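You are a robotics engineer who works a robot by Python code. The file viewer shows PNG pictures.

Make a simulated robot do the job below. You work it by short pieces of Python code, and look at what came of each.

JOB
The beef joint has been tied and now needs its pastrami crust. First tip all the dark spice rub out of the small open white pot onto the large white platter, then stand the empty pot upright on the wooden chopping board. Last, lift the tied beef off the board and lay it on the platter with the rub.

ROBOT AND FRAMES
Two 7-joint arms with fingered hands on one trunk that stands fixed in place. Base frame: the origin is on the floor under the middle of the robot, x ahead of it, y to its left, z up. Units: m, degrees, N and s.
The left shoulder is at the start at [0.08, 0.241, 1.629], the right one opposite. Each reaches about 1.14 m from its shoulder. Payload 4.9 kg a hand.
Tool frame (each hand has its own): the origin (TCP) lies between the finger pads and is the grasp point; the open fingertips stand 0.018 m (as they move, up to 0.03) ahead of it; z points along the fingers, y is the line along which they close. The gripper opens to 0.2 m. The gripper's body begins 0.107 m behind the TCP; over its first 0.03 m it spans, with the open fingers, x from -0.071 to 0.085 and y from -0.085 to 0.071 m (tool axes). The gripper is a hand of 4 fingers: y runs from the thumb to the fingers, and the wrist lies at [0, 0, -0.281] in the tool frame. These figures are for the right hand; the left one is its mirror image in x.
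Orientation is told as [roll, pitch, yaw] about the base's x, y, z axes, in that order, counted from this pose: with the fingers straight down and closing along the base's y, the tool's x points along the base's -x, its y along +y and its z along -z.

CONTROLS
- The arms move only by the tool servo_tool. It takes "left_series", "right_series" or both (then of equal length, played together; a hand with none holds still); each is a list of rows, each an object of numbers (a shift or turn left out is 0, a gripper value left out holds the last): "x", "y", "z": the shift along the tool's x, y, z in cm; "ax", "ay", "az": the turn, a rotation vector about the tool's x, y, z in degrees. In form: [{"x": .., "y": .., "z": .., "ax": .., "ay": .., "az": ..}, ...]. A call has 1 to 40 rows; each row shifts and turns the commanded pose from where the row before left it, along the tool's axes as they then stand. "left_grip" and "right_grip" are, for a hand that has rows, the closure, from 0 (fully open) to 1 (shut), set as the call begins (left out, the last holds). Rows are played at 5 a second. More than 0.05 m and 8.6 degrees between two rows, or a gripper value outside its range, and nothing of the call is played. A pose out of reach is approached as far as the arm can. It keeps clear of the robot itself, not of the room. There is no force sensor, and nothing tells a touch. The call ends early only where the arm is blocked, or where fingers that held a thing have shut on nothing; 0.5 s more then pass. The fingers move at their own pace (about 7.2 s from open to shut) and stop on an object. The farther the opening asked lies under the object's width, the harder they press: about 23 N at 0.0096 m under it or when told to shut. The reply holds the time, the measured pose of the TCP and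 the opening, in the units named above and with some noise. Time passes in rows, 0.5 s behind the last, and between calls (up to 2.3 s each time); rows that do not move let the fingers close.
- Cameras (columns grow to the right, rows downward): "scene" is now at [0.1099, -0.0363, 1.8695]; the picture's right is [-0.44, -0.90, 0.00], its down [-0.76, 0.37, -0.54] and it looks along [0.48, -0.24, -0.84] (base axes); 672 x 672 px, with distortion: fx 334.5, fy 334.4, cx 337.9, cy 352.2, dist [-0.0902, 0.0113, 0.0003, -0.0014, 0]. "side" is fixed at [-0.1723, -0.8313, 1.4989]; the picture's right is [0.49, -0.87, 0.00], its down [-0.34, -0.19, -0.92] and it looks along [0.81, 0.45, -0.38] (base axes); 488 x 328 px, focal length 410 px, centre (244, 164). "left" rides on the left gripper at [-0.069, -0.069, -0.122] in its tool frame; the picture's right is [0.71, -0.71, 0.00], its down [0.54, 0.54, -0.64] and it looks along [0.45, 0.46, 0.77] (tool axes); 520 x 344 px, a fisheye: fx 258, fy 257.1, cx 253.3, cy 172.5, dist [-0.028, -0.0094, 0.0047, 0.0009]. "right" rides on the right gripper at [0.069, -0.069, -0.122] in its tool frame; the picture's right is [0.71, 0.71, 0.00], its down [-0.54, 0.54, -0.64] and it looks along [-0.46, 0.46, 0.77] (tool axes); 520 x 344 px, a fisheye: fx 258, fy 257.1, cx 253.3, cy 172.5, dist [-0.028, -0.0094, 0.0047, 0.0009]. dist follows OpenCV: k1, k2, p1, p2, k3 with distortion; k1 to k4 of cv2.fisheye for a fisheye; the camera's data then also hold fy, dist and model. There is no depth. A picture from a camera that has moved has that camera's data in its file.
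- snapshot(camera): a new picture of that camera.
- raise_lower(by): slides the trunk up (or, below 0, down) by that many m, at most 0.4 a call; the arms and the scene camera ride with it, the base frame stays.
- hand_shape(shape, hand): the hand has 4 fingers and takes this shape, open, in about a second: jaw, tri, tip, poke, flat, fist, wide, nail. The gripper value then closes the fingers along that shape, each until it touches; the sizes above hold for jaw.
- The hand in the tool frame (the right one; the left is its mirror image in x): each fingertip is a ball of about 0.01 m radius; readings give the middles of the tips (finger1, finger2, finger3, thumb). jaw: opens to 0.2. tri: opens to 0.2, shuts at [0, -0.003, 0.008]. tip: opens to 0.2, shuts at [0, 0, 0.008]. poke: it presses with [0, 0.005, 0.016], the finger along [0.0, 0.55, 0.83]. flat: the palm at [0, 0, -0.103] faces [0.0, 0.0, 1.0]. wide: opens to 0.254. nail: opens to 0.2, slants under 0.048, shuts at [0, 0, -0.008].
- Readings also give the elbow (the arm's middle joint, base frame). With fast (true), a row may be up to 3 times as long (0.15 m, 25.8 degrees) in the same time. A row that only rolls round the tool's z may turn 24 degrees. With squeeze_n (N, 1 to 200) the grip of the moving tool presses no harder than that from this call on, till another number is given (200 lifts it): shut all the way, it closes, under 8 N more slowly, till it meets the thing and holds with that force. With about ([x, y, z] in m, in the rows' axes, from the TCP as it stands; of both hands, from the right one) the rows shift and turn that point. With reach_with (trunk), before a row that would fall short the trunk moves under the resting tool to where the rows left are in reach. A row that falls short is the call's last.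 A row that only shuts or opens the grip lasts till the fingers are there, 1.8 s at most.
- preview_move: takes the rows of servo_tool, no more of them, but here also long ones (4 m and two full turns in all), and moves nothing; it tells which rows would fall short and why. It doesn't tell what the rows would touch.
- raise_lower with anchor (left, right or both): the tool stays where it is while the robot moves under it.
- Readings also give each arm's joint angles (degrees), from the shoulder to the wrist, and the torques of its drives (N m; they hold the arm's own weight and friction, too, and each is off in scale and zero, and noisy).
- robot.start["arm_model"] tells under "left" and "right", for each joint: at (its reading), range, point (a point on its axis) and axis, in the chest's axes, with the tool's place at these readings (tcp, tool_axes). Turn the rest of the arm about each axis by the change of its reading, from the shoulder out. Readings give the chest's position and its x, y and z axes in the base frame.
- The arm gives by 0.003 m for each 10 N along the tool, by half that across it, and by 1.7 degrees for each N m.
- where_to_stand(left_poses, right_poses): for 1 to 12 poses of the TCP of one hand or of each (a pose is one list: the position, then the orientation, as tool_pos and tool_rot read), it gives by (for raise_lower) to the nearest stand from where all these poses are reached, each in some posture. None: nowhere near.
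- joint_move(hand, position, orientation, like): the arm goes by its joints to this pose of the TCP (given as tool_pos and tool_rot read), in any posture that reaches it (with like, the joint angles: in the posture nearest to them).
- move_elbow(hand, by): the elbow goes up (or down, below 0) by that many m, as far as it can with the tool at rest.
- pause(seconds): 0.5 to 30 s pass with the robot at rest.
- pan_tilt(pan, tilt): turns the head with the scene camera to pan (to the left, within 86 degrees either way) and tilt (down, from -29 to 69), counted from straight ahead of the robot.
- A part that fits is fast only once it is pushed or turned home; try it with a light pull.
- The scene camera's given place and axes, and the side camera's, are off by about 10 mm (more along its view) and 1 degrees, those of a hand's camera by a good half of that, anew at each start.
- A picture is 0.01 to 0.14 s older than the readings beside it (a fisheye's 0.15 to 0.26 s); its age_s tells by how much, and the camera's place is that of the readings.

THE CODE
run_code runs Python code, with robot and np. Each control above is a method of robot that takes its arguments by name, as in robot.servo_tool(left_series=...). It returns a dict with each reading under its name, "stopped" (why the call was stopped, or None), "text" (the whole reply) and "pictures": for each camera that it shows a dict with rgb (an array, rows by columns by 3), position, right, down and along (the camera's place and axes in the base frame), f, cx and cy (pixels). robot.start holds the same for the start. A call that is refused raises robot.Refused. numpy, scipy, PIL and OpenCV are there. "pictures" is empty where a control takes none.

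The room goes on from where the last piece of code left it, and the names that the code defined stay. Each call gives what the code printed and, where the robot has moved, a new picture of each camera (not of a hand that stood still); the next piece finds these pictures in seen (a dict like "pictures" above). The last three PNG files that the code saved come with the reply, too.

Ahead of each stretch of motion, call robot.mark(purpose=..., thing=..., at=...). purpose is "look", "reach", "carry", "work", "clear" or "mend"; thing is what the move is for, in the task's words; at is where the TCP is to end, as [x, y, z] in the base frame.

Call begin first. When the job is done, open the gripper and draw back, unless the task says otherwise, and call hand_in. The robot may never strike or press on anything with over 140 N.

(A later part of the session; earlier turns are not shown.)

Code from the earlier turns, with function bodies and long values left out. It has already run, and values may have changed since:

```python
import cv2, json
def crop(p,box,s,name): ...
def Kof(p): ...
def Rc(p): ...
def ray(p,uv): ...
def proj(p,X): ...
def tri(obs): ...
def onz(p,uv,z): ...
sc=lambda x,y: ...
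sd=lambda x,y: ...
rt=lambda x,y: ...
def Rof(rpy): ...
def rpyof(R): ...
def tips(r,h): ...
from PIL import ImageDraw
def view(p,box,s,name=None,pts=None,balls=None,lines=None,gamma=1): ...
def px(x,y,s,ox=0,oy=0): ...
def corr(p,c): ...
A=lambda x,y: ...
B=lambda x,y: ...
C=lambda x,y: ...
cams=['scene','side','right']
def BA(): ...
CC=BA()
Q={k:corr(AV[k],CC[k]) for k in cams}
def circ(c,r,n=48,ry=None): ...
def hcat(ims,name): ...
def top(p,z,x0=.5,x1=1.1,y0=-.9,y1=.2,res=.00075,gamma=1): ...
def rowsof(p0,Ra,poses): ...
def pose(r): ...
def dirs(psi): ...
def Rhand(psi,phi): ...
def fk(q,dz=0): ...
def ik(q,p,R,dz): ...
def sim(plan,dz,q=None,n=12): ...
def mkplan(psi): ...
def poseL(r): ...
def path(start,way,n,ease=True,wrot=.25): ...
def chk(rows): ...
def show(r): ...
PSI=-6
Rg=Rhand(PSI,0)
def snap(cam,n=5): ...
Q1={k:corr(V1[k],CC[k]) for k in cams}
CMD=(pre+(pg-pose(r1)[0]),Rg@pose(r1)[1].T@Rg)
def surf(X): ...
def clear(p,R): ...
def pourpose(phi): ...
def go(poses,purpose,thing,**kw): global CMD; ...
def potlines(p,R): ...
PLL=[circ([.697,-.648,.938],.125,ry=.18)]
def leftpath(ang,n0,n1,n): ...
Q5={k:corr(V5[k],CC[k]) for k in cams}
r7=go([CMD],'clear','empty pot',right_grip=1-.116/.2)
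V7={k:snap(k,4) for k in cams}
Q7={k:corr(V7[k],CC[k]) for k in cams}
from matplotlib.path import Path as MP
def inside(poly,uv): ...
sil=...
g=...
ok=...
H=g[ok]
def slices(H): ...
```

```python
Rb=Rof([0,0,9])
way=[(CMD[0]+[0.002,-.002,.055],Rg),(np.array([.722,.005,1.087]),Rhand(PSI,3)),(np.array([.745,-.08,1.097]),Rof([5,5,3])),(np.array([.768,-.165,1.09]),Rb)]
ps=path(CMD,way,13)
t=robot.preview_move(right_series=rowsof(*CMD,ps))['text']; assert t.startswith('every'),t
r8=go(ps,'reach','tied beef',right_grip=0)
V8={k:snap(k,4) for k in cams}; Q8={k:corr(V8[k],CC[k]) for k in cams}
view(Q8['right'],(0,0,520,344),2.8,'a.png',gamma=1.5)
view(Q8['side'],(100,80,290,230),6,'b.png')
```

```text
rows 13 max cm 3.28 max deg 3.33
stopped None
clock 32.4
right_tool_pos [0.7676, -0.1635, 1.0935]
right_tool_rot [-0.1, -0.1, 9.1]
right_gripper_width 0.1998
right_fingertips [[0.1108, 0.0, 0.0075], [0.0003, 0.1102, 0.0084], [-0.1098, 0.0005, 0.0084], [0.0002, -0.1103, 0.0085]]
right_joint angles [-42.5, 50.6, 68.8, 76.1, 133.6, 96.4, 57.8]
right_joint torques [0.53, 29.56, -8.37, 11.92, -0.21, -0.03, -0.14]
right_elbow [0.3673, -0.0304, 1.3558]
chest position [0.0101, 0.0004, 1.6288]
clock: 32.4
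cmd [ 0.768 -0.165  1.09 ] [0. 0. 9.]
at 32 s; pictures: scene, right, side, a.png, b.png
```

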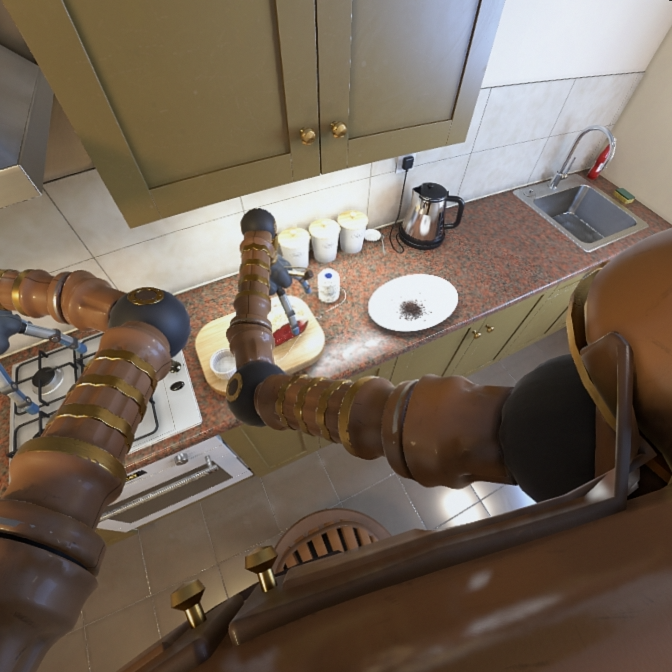

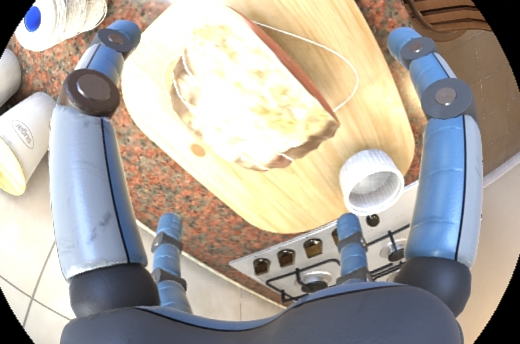

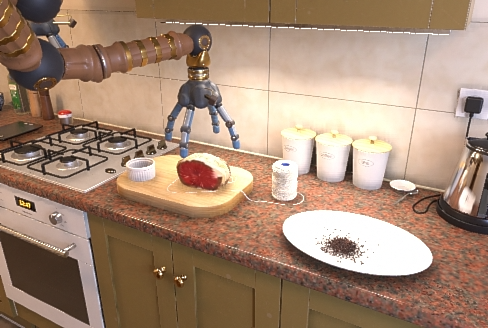

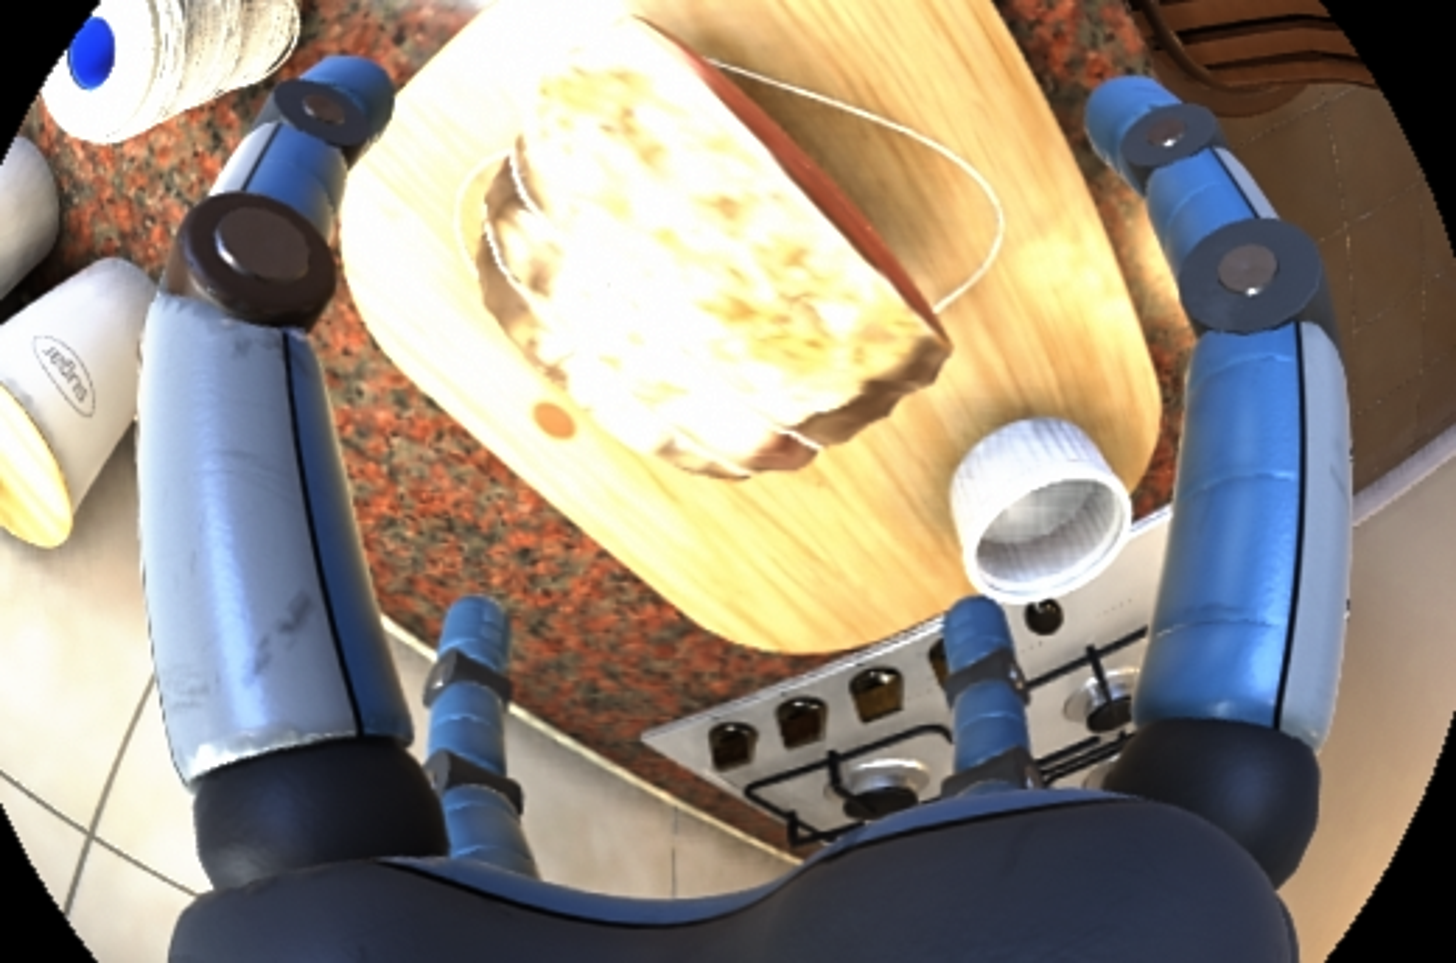

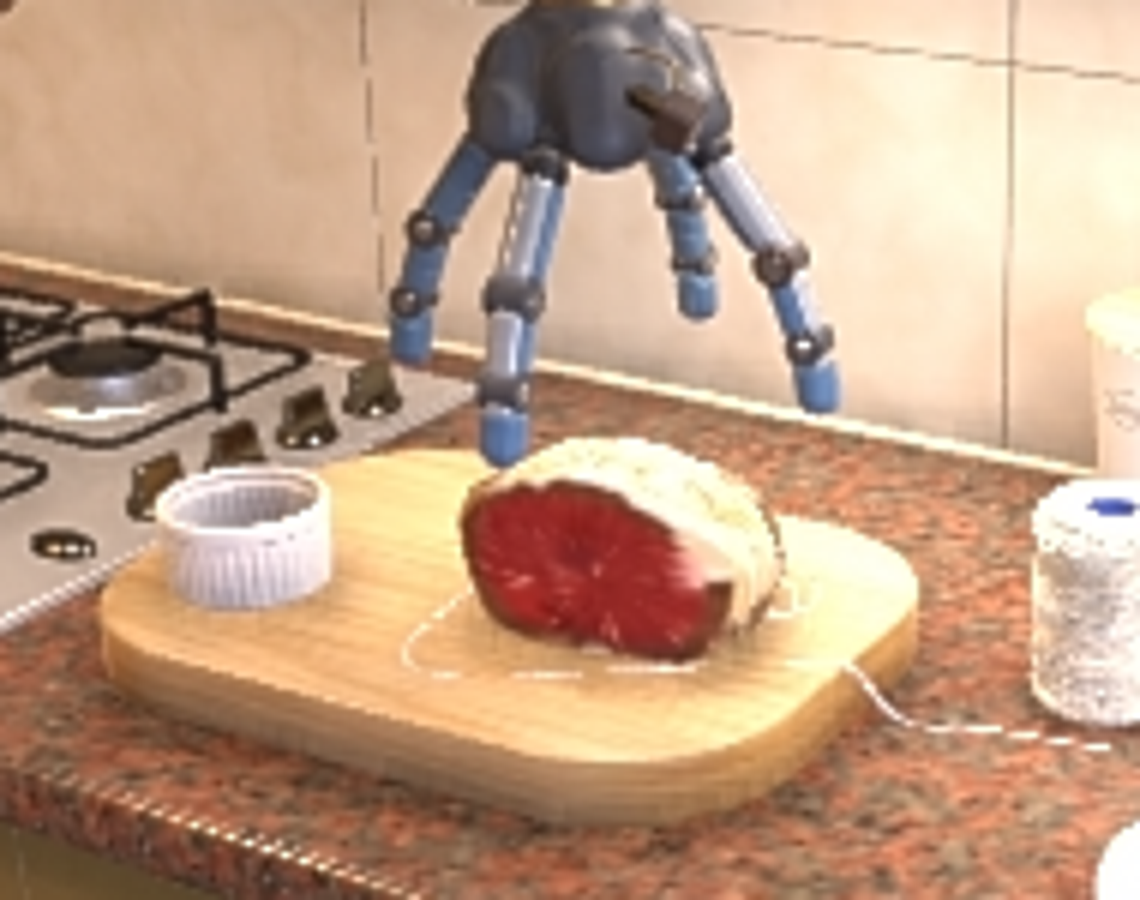

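```python
poly=[px(x,y,2.8) for x,y in [(625,12),(680,45),(760,105),(850,200),(925,295),(952,348),(935,382),(850,440),(805,470),(720,480),(660,458),(600,430),(555,388),(485,305),(477,250),(487,190),(515,145),(530,80),(570,25)]]
H2=H[inside(poly,proj(Q8['right'],H))]; print(H2.min(0),H2.max(0),H2.mean(0),len(H2)*27e-3); slices(H2)
# cut-face top edge on its plane
nrm=np.array([.987,.163,0])
for u in [(640,25),(700,80),(760,145),(830,220),(900,295),(945,345)]:
    o,dd=ray(Q8['right'],px(*u,2.8)); print((o+dd*((np.array([.728,-.169,1.])-o)@nrm)/(dd@nrm)).round(3))
kw=dict(x0=.66,x1=.93,y0=-.30,y1=-.03,res=.0005)
ims=[]
for z in (.973,.985,1.009):
    im=top(Q8['right'],z,gamma=1.5,**kw); dr=ImageDraw.Draw(im)
    for h in H2[np.abs(H2[:,2]-z)<.001]: dr.point(((-.03-h[1])/.0005,(.93-h[0])/.0005),fill=(255,0,0))
    ims.append(im)
hcat(ims,'a.png')
print('heap',tri([(Q5['scene'],px(608,468,8,335,250)),(Q5['side'],px(1012,584,4,90,100))]))
print('grain',tri([(Q5['scene'],px(768,497,8,335,250)),(Q5['side'],px(1089,653,4,90,100))]),tri([(Q5['scene'],px(720,565,8,335,250)),(Q5['side'],px(995,647,4,90,100))]))
```

```text
[ 0.717 -0.253  0.946] [ 0.876 -0.085  1.066] [ 0.78220937 -0.16443319  0.98975722] 1542.078
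0.949 [ 0.729 -0.226] [ 0.876 -0.097] [ 0.8   -0.159]
0.961 [ 0.723 -0.244] [ 0.867 -0.094] [ 0.794 -0.163]
0.973 [ 0.72  -0.253] [ 0.861 -0.091] [ 0.79  -0.165]
0.985 [ 0.72 -0.25] [ 0.852 -0.088] [ 0.785 -0.164]
0.997 [ 0.717 -0.247] [ 0.846 -0.085] [ 0.781 -0.163]
1.009 [ 0.72  -0.244] [ 0.84  -0.085] [ 0.776 -0.161]
1.021 [ 0.72  -0.241] [ 0.828 -0.1  ] [ 0.77  -0.164]
1.033 [ 0.72  -0.238] [ 0.804 -0.118] [ 0.76  -0.172]
1.045 [ 0.72  -0.235] [ 0.78  -0.139] [ 0.749 -0.182]
1.057 [ 0.723 -0.232] [ 0.753 -0.157] [ 0.739 -0.192]
[ 0.741 -0.245  1.012]
[ 0.737 -0.222  1.016]
[ 0.733 -0.2    1.031]
[ 0.729 -0.174  1.038]
[ 0.724 -0.143  1.036]
[ 0.719 -0.117  1.032]
heap (array([ 0.6859, -0.6299,  0.9182]), [0.0001, 0.0001])
grain (array([ 0.6403, -0.6885,  0.9175]), [0.0, 0.0]) (array([ 0.6137, -0.6414,  0.9229]), [0.0009, 0.0009])
at 32 s; pictures: a.png
```

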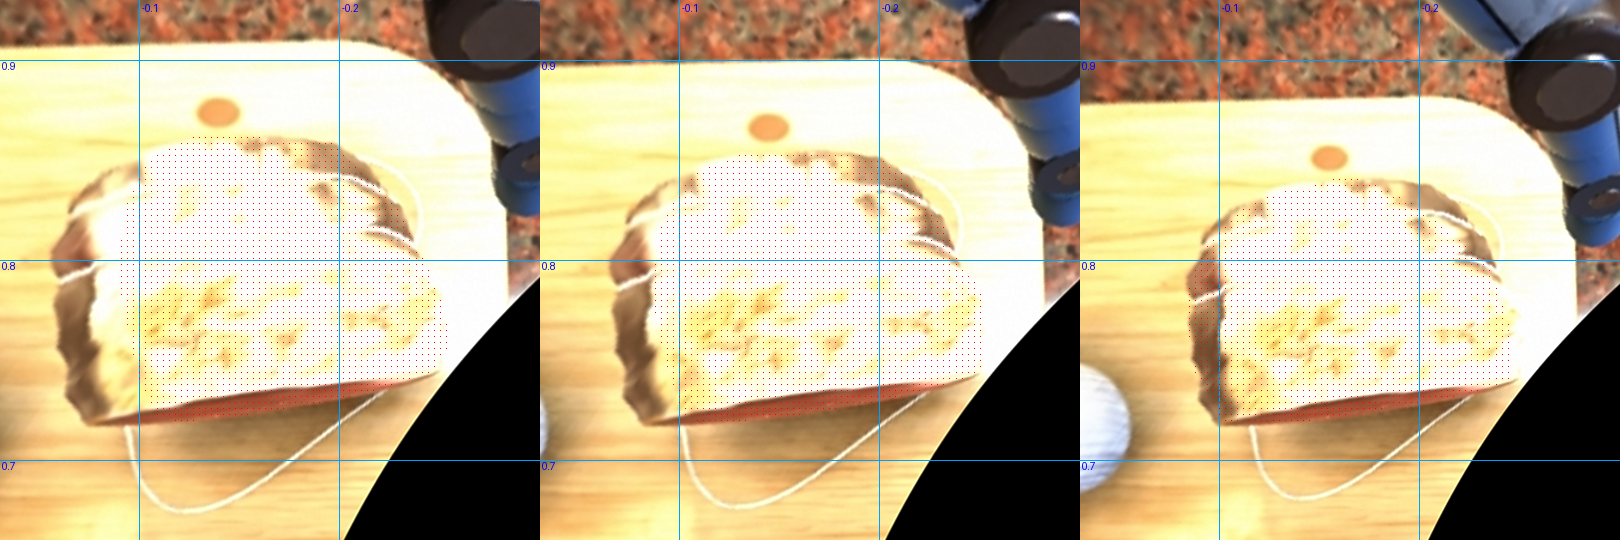

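```python
pb=np.array([.786,-.169,.987])
ps=path(CMD,[(np.array([.783,-.168,1.05]),Rb),(pb,Rb)],7)
r9=go(ps,'reach','tied beef')
V9=snap('right',2); view(V9,(0,0,520,344),2,'c.png',gamma=1.5)
assert r9['stopped'] is None and np.linalg.norm(np.array(r9['right_tool_pos'])-pb)<.006
r10=robot.servo_tool(right_series=[{},{}],right_grip=1-.09/.2,squeeze_n=30); show(r10)
V10={k:snap(k,4) for k in cams}; Q10={k:corr(V10[k],CC[k]) for k in cams}
view(Q10['right'],(0,0,520,344),2.6,'a.png',gamma=1.5)
view(Q10['side'],(120,100,290,230),7,'b.png')
print(robot.snapshot(camera='right').keys())
```

```text
rows 7 max cm 2.59 max deg 0.0
stopped None
clock 34.3
right_tool_pos [0.7863, -0.1666, 0.9891]
right_tool_rot [-0.1, -0.1, 9.1]
right_gripper_width 0.1998
right_fingertips [[0.1108, 0.0, 0.0075], [0.0003, 0.1102, 0.0084], [-0.1098, 0.0005, 0.0084], [0.0002, -0.1103, 0.0085]]
right_joint angles [-36.1, 48.6, 69.0, 59.7, 135.3, 83.8, 62.9]
right_joint torques [0.41, 30.17, -6.84, 12.19, -0.08, -0.05, -0.16]
right_elbow [0.3819, -0.067, 1.3453]
chest position [0.0102, 0.0003, 1.6293]
clock: 34.3
cmd [ 0.786 -0.169  0.987] [0. 0. 9.]
stopped None
clock 36.9
right_tool_pos [0.7859, -0.1669, 0.9889]
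right_tool_rot [-0.2, 0.0, 9.1]
right_gripper_width 0.105
right_fingertips [[0.052, 0.0003, 0.0072], [-0.0005, 0.0669, 0.0066], [-0.0491, -0.0003, 0.0057], [-0.0006, -0.0655, 0.0066]]
right_joint angles [-36.1, 48.6, 68.9, 59.6, 135.2, 83.8, 63.0]
right_joint torques [0.62, 31.78, -7.33, 11.52, 0.32, -0.12, -0.06]
right_elbow [0.3819, -0.067, 1.3453]
chest position [0.01, 0.0001, 1.6293]
clock: 36.9
dict_keys(['stopped', 'text', 'taken', 'pictures'])
at 37 s; pictures: scene, right, side, c.png, a.png, b.png
```

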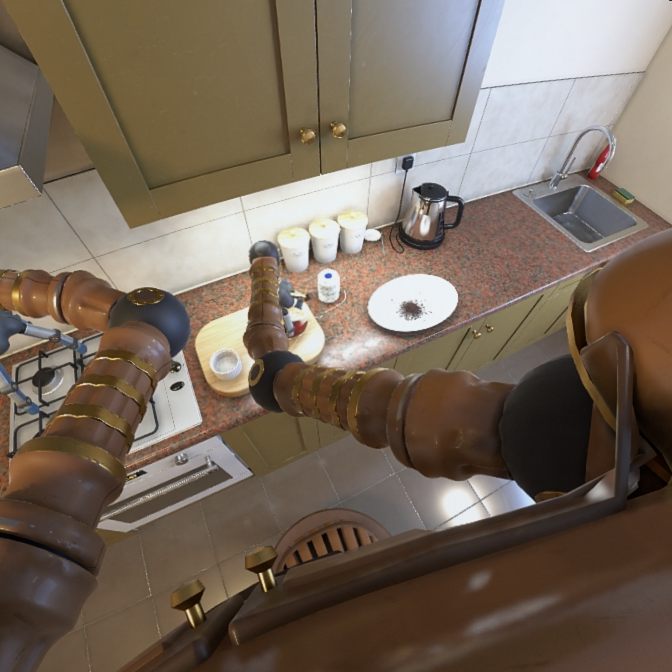

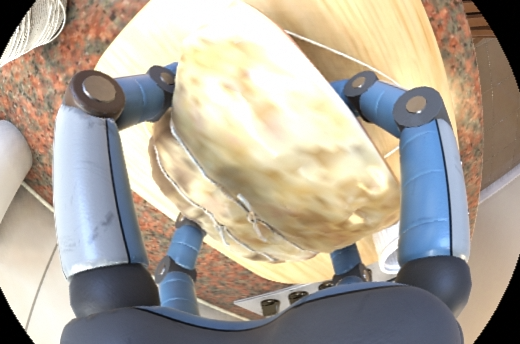

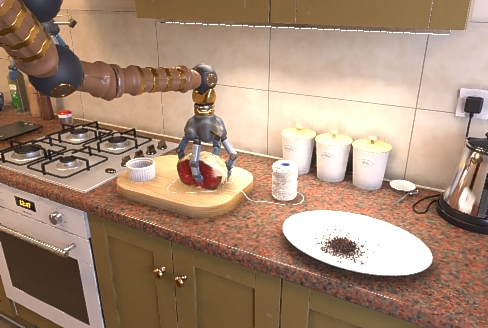

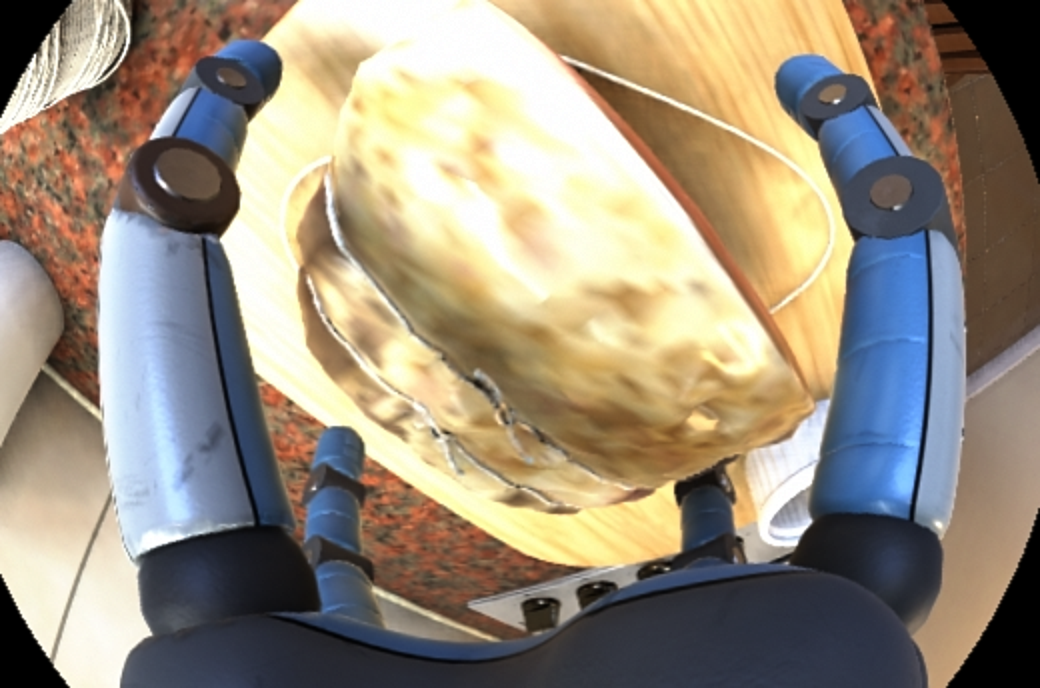

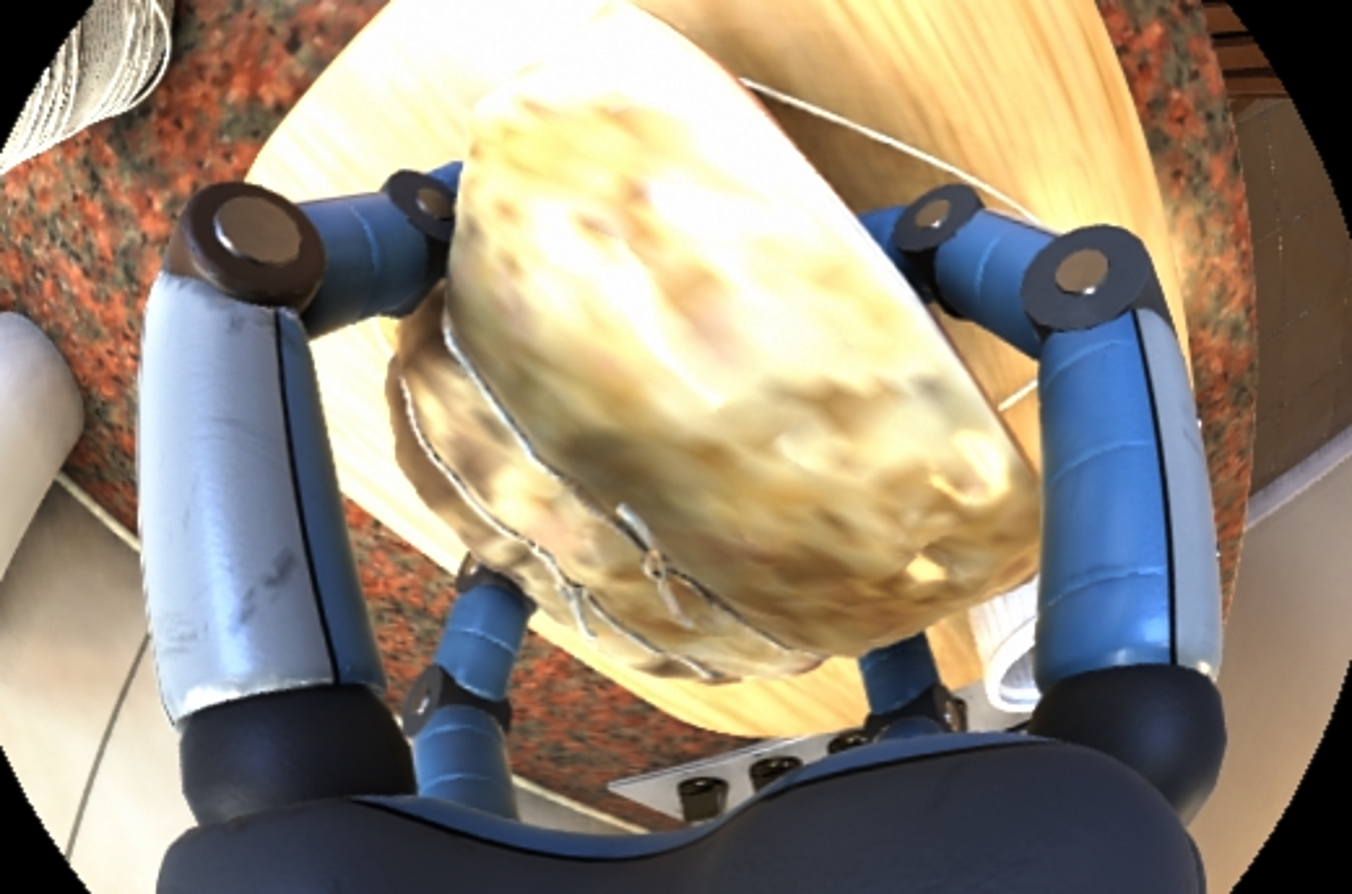

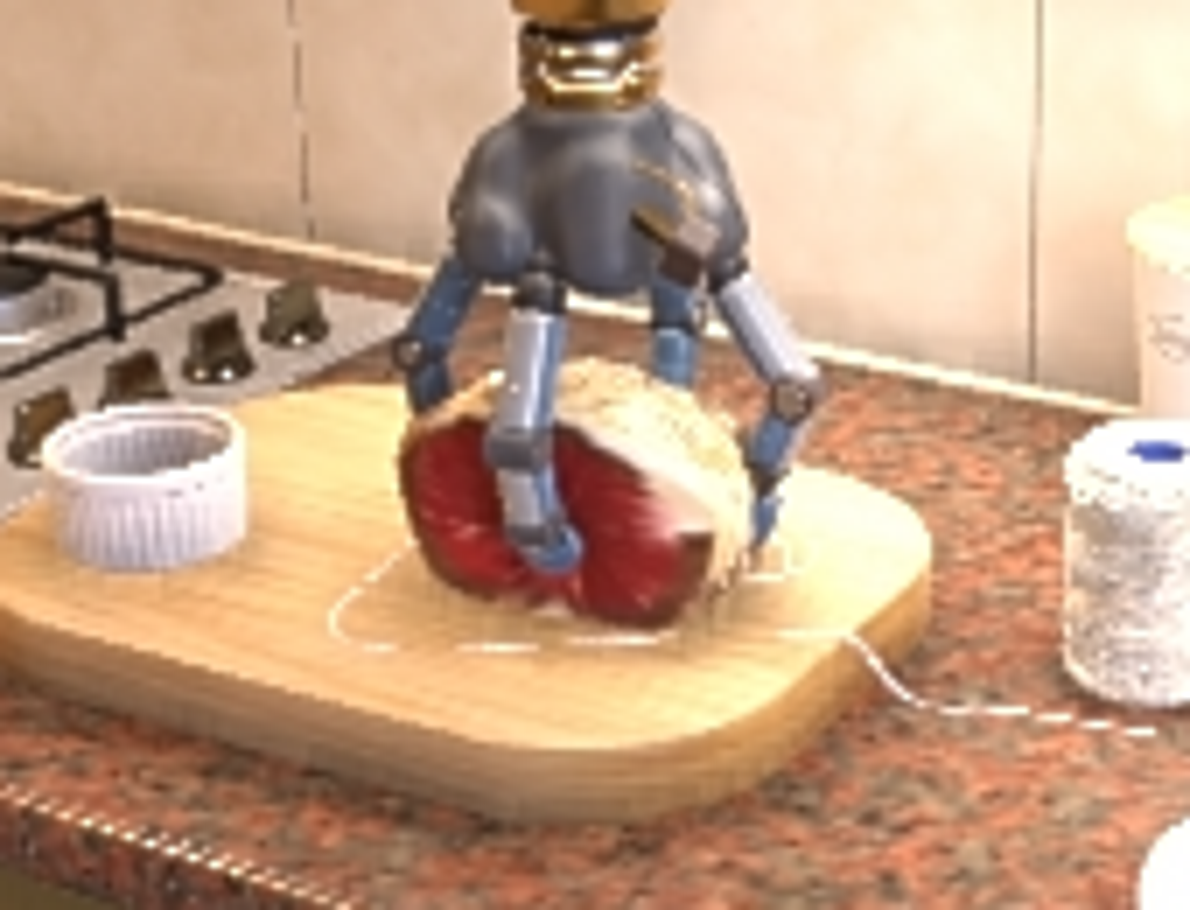

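```python
ps=path(CMD,[(pb+[-.002,-.002,.03],Rb),(pb+[-.015,-.02,.06],Rb)],7)
r11=go(ps,'carry','tied beef')
V11={k:snap(k,4) for k in cams}; Q11={k:corr(V11[k],CC[k]) for k in cams}
view(Q11['right'],(0,0,520,344),2.6,'a.png',gamma=1.5)
view(Q11['side'],(120,90,320,230),7,'b.png')
```

```text
rows 7 max cm 1.56 max deg 0.0
stopped None
clock 38.8
right_tool_pos [0.7706, -0.1865, 1.0492]
right_tool_rot [-0.1, -0.3, 9.0]
right_gripper_width 0.0987
right_fingertips [[0.0506, 0.002, 0.0075], [-0.0019, 0.0649, 0.008], [-0.0479, 0.0001, 0.0069], [0.0001, -0.0626, 0.0084]]
right_joint angles [-40.1, 49.0, 70.2, 72.2, 134.9, 91.9, 57.3]
right_joint torques [1.07, 36.56, -11.44, 17.11, -0.32, -0.04, -0.12]
right_elbow [0.3705, -0.0481, 1.3497]
chest position [0.0109, 0.0001, 1.6287]
clock: 38.8
cmd [ 0.771 -0.189  1.047] [0. 0. 9.]
at 39 s; pictures: scene, right, side, a.png, b.png
```

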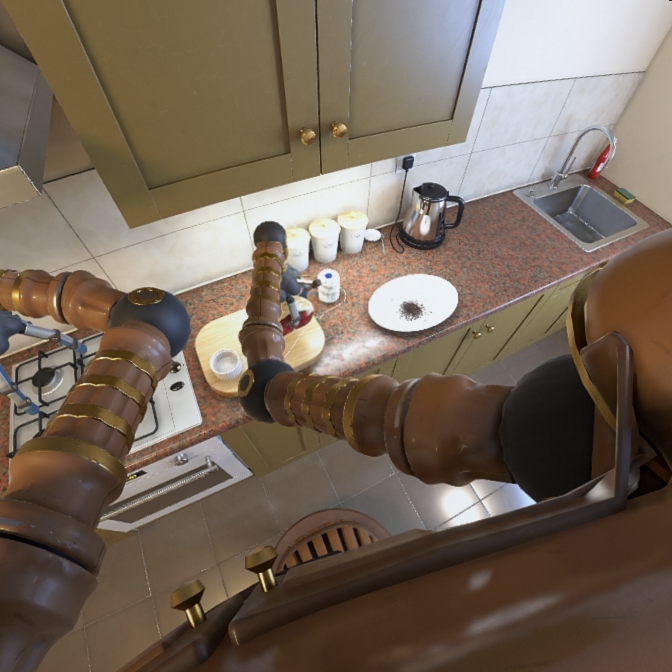

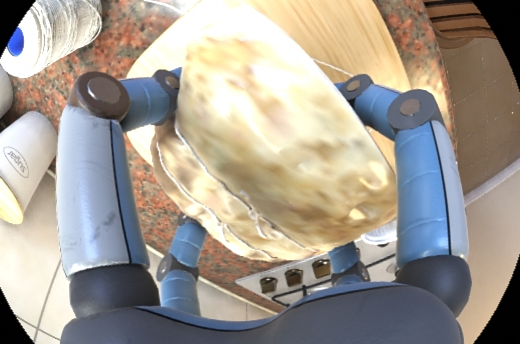

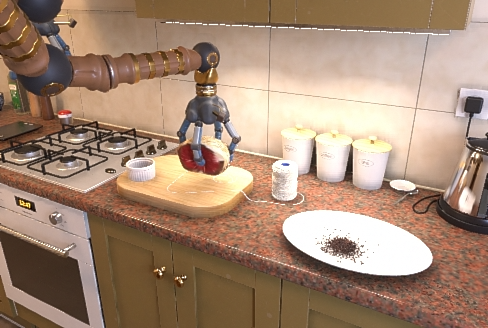

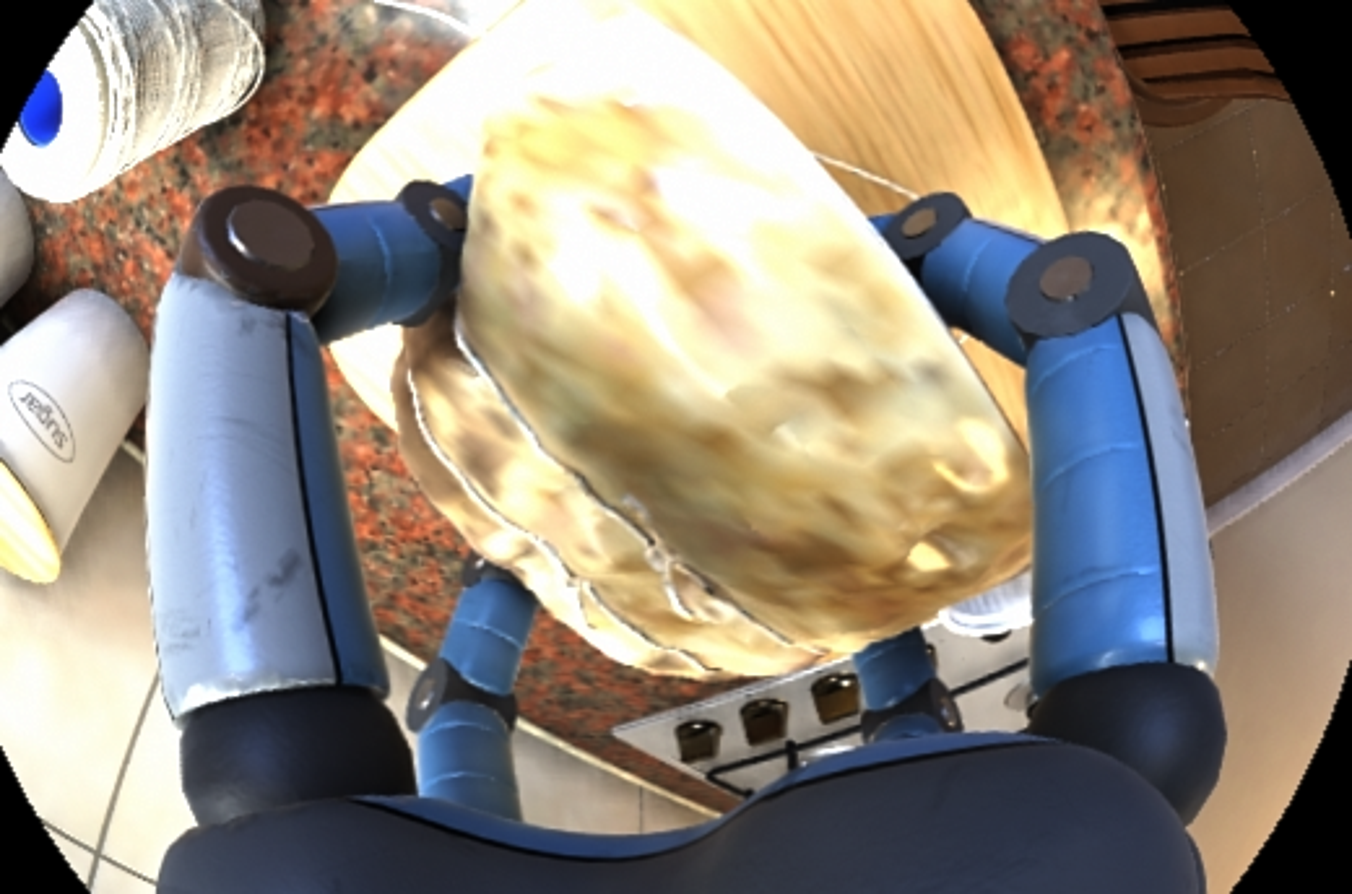

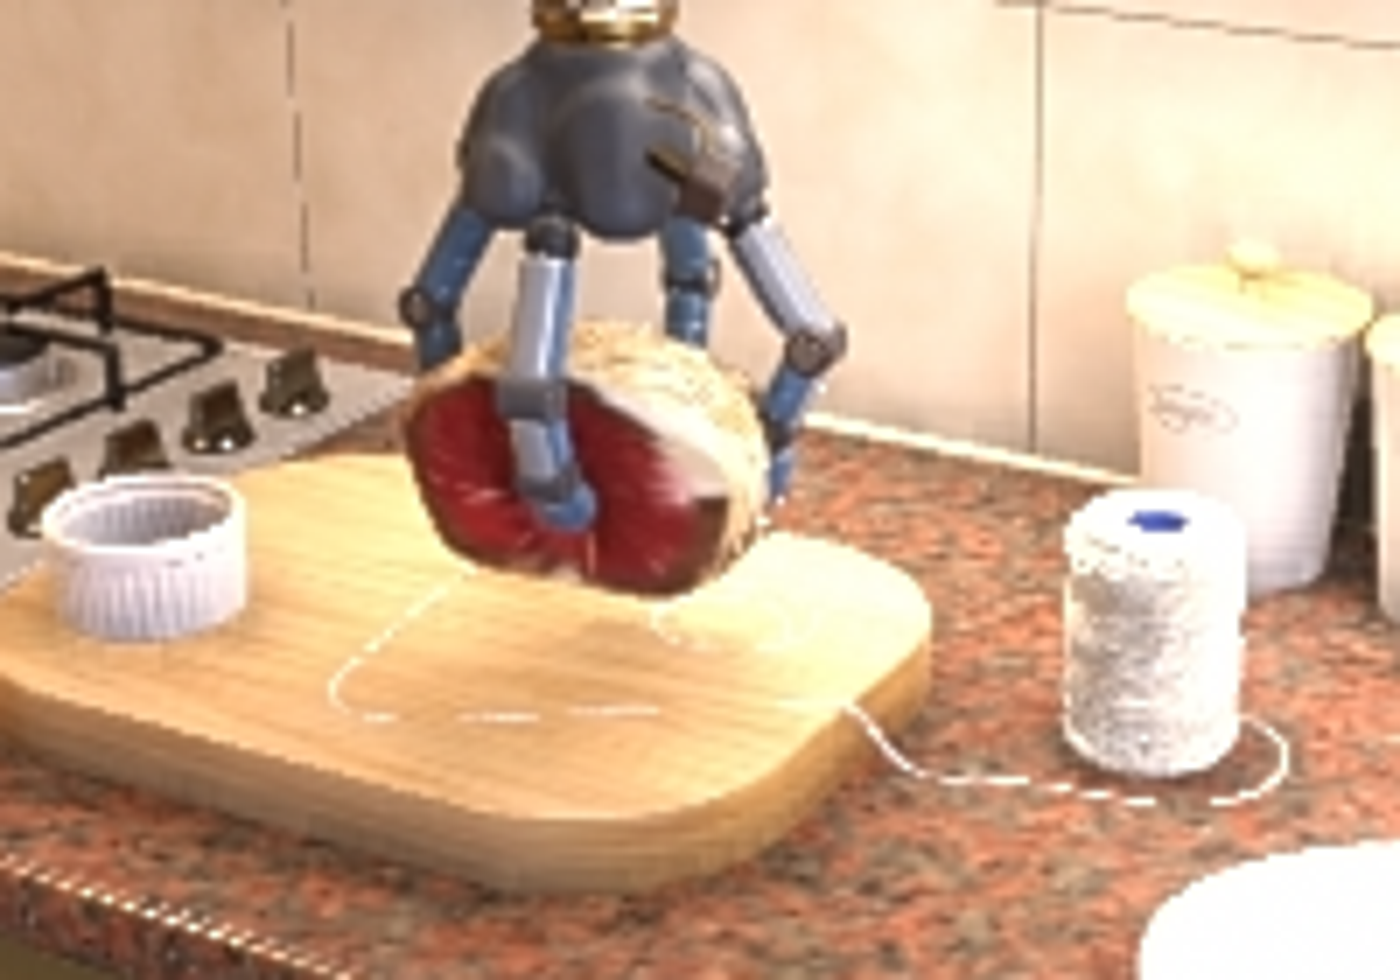

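```python
Rp=Rof([0,0,0]); pp=np.array([.694,-.640,.959])
way=[(np.array([.715,-.30,1.055]),Rof([0,0,7])),(np.array([.697,-.45,1.05]),Rof([0,0,3])),(np.array([.694,-.59,1.03]),Rp),(pp+[0,.005,.04],Rp),(pp+[0,0,.016],Rp)]
ps=path(CMD,way,18)+[(pp+[0,0,z],Rp) for z in (.011,.007,.004,.002,0)]
t=robot.preview_move(right_series=rowsof(*CMD,ps))['text']; assert t.startswith('every'),t
r12=go(ps,'carry','tied beef')
V12={k:snap(k,4) for k in cams}; Q12={k:corr(V12[k],CC[k]) for k in cams}
view(Q12['right'],(0,0,520,344),2.6,'a.png',gamma=1.5)
view(Q12['side'],(260,140,450,290),7,'b.png',lines=PLL)
```

```text
rows 23 max cm 3.49 max deg 0.87
stopped None
clock 43.7
right_tool_pos [0.6931, -0.6408, 0.9607]
right_tool_rot [0.0, -0.3, 0.0]
right_gripper_width 0.0988
right_fingertips [[0.0498, 0.0012, 0.0074], [-0.0019, 0.0649, 0.008], [-0.0487, -0.0003, 0.0078], [0.0001, -0.0626, 0.0084]]
right_joint angles [8.9, 50.4, 67.0, 48.8, 134.1, 78.2, 36.0]
right_joint torques [0.98, 36.8, -7.31, 14.3, -0.35, -0.01, -0.16]
right_elbow [0.422, -0.3309, 1.3576]
chest position [0.0103, -0.0027, 1.6289]
clock: 43.7
cmd [ 0.694 -0.64   0.959] [0. 0. 0.]
at 45 s; pictures: scene, right, side, a.png, b.png
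```

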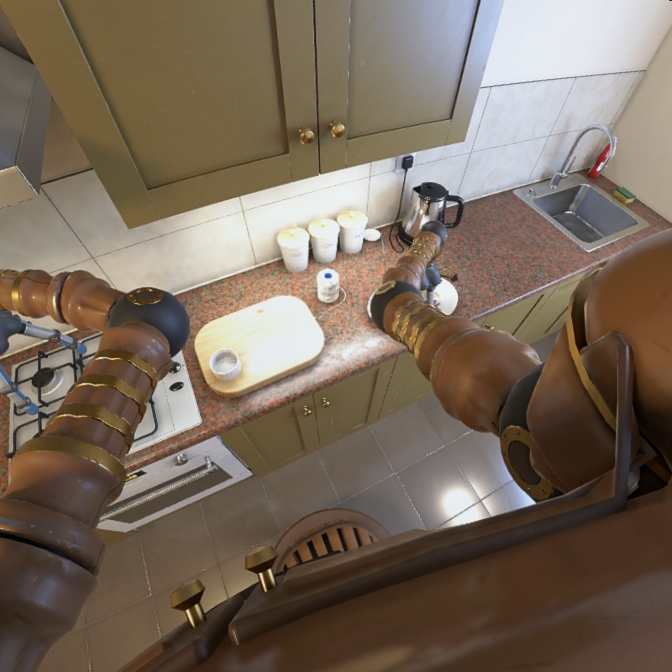

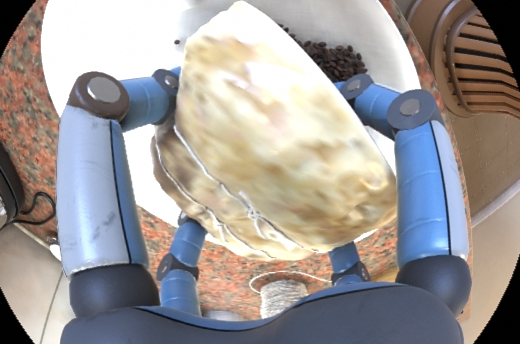

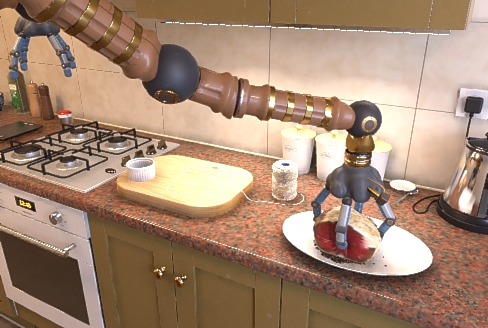

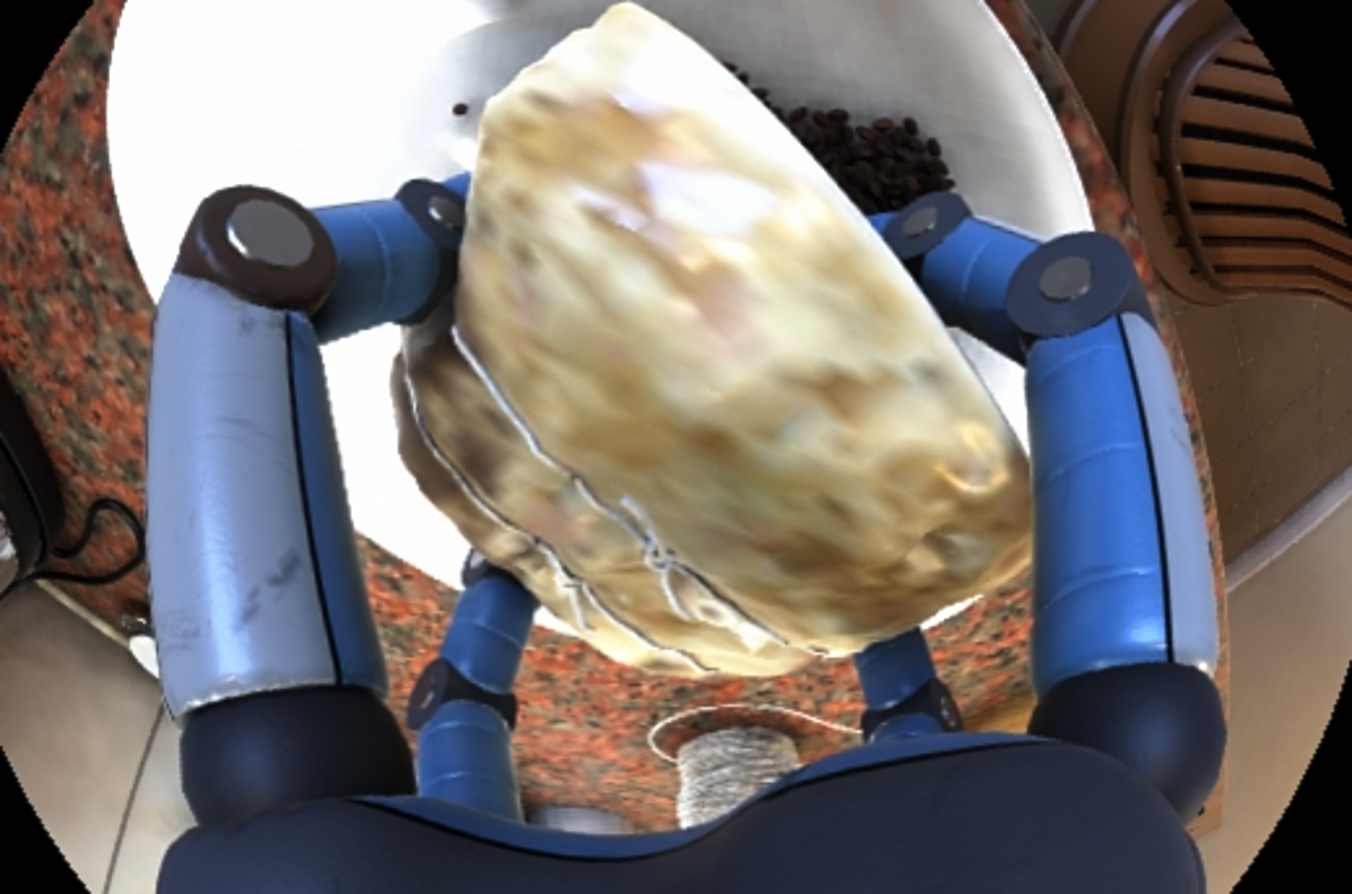

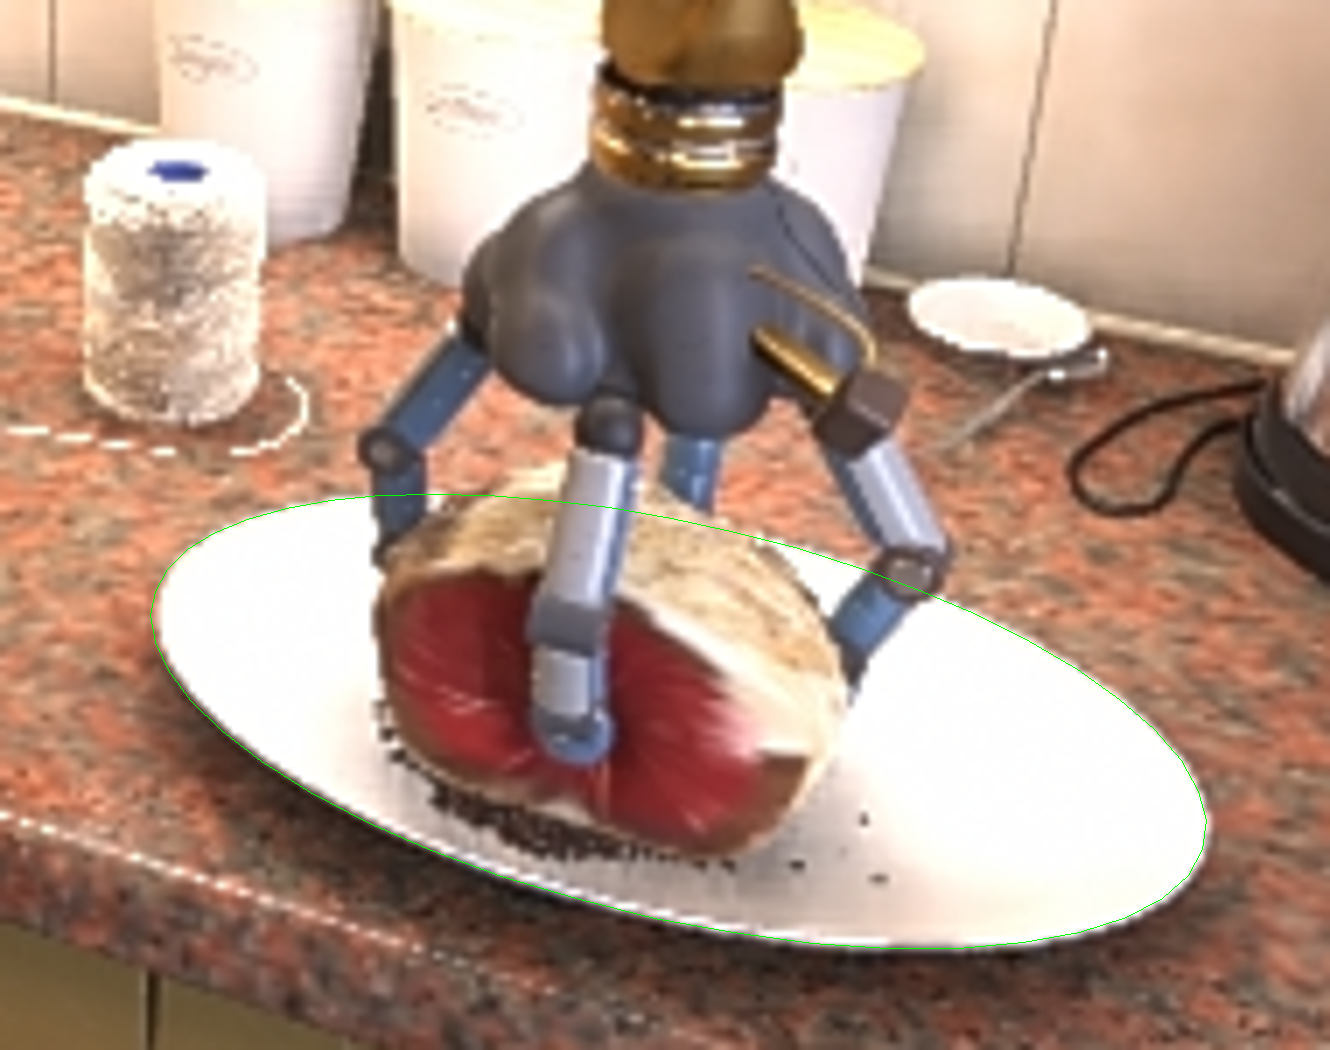

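```python
pp2=pp-[0,0,.003]
r13=go([(pp-[0,0,.0015],Rp),(pp2,Rp),(pp2,Rp),(pp2,Rp)],'clear','tied beef',right_grip=1-.186/.2)
V13={k:snap(k,3) for k in cams}; Q13={k:corr(V13[k],CC[k]) for k in cams}
view(Q13['right'],(0,0,520,344),2.6,'a.png',gamma=1.5)
view(Q13['side'],(260,140,450,290),7,'b.png',lines=PLL)
```

```text
rows 4 max cm 0.15 max deg 0.0
stopped None
clock 47.4
right_tool_pos [0.6952, -0.6384, 0.9591]
right_tool_rot [0.0, -0.2, 0.0]
right_gripper_width 0.1862
right_fingertips [[0.1033, 0.0, 0.0081], [-0.0005, 0.1031, 0.0079], [-0.1037, 0.0001, 0.0078], [-0.0006, -0.103, 0.0077]]
right_joint angles [9.3, 50.4, 67.0, 47.6, 133.8, 77.6, 36.5]
right_joint torques [1.03, 33.2, -6.15, 11.13, -0.28, -0.12, -0.09]
right_elbow [0.4225, -0.3377, 1.3557]
chest position [0.0086, -0.001, 1.6279]
clock: 47.4
cmd [ 0.694 -0.64   0.956] [0. 0. 0.]
at 49 s; pictures: scene, right, side, a.png, b.png
```

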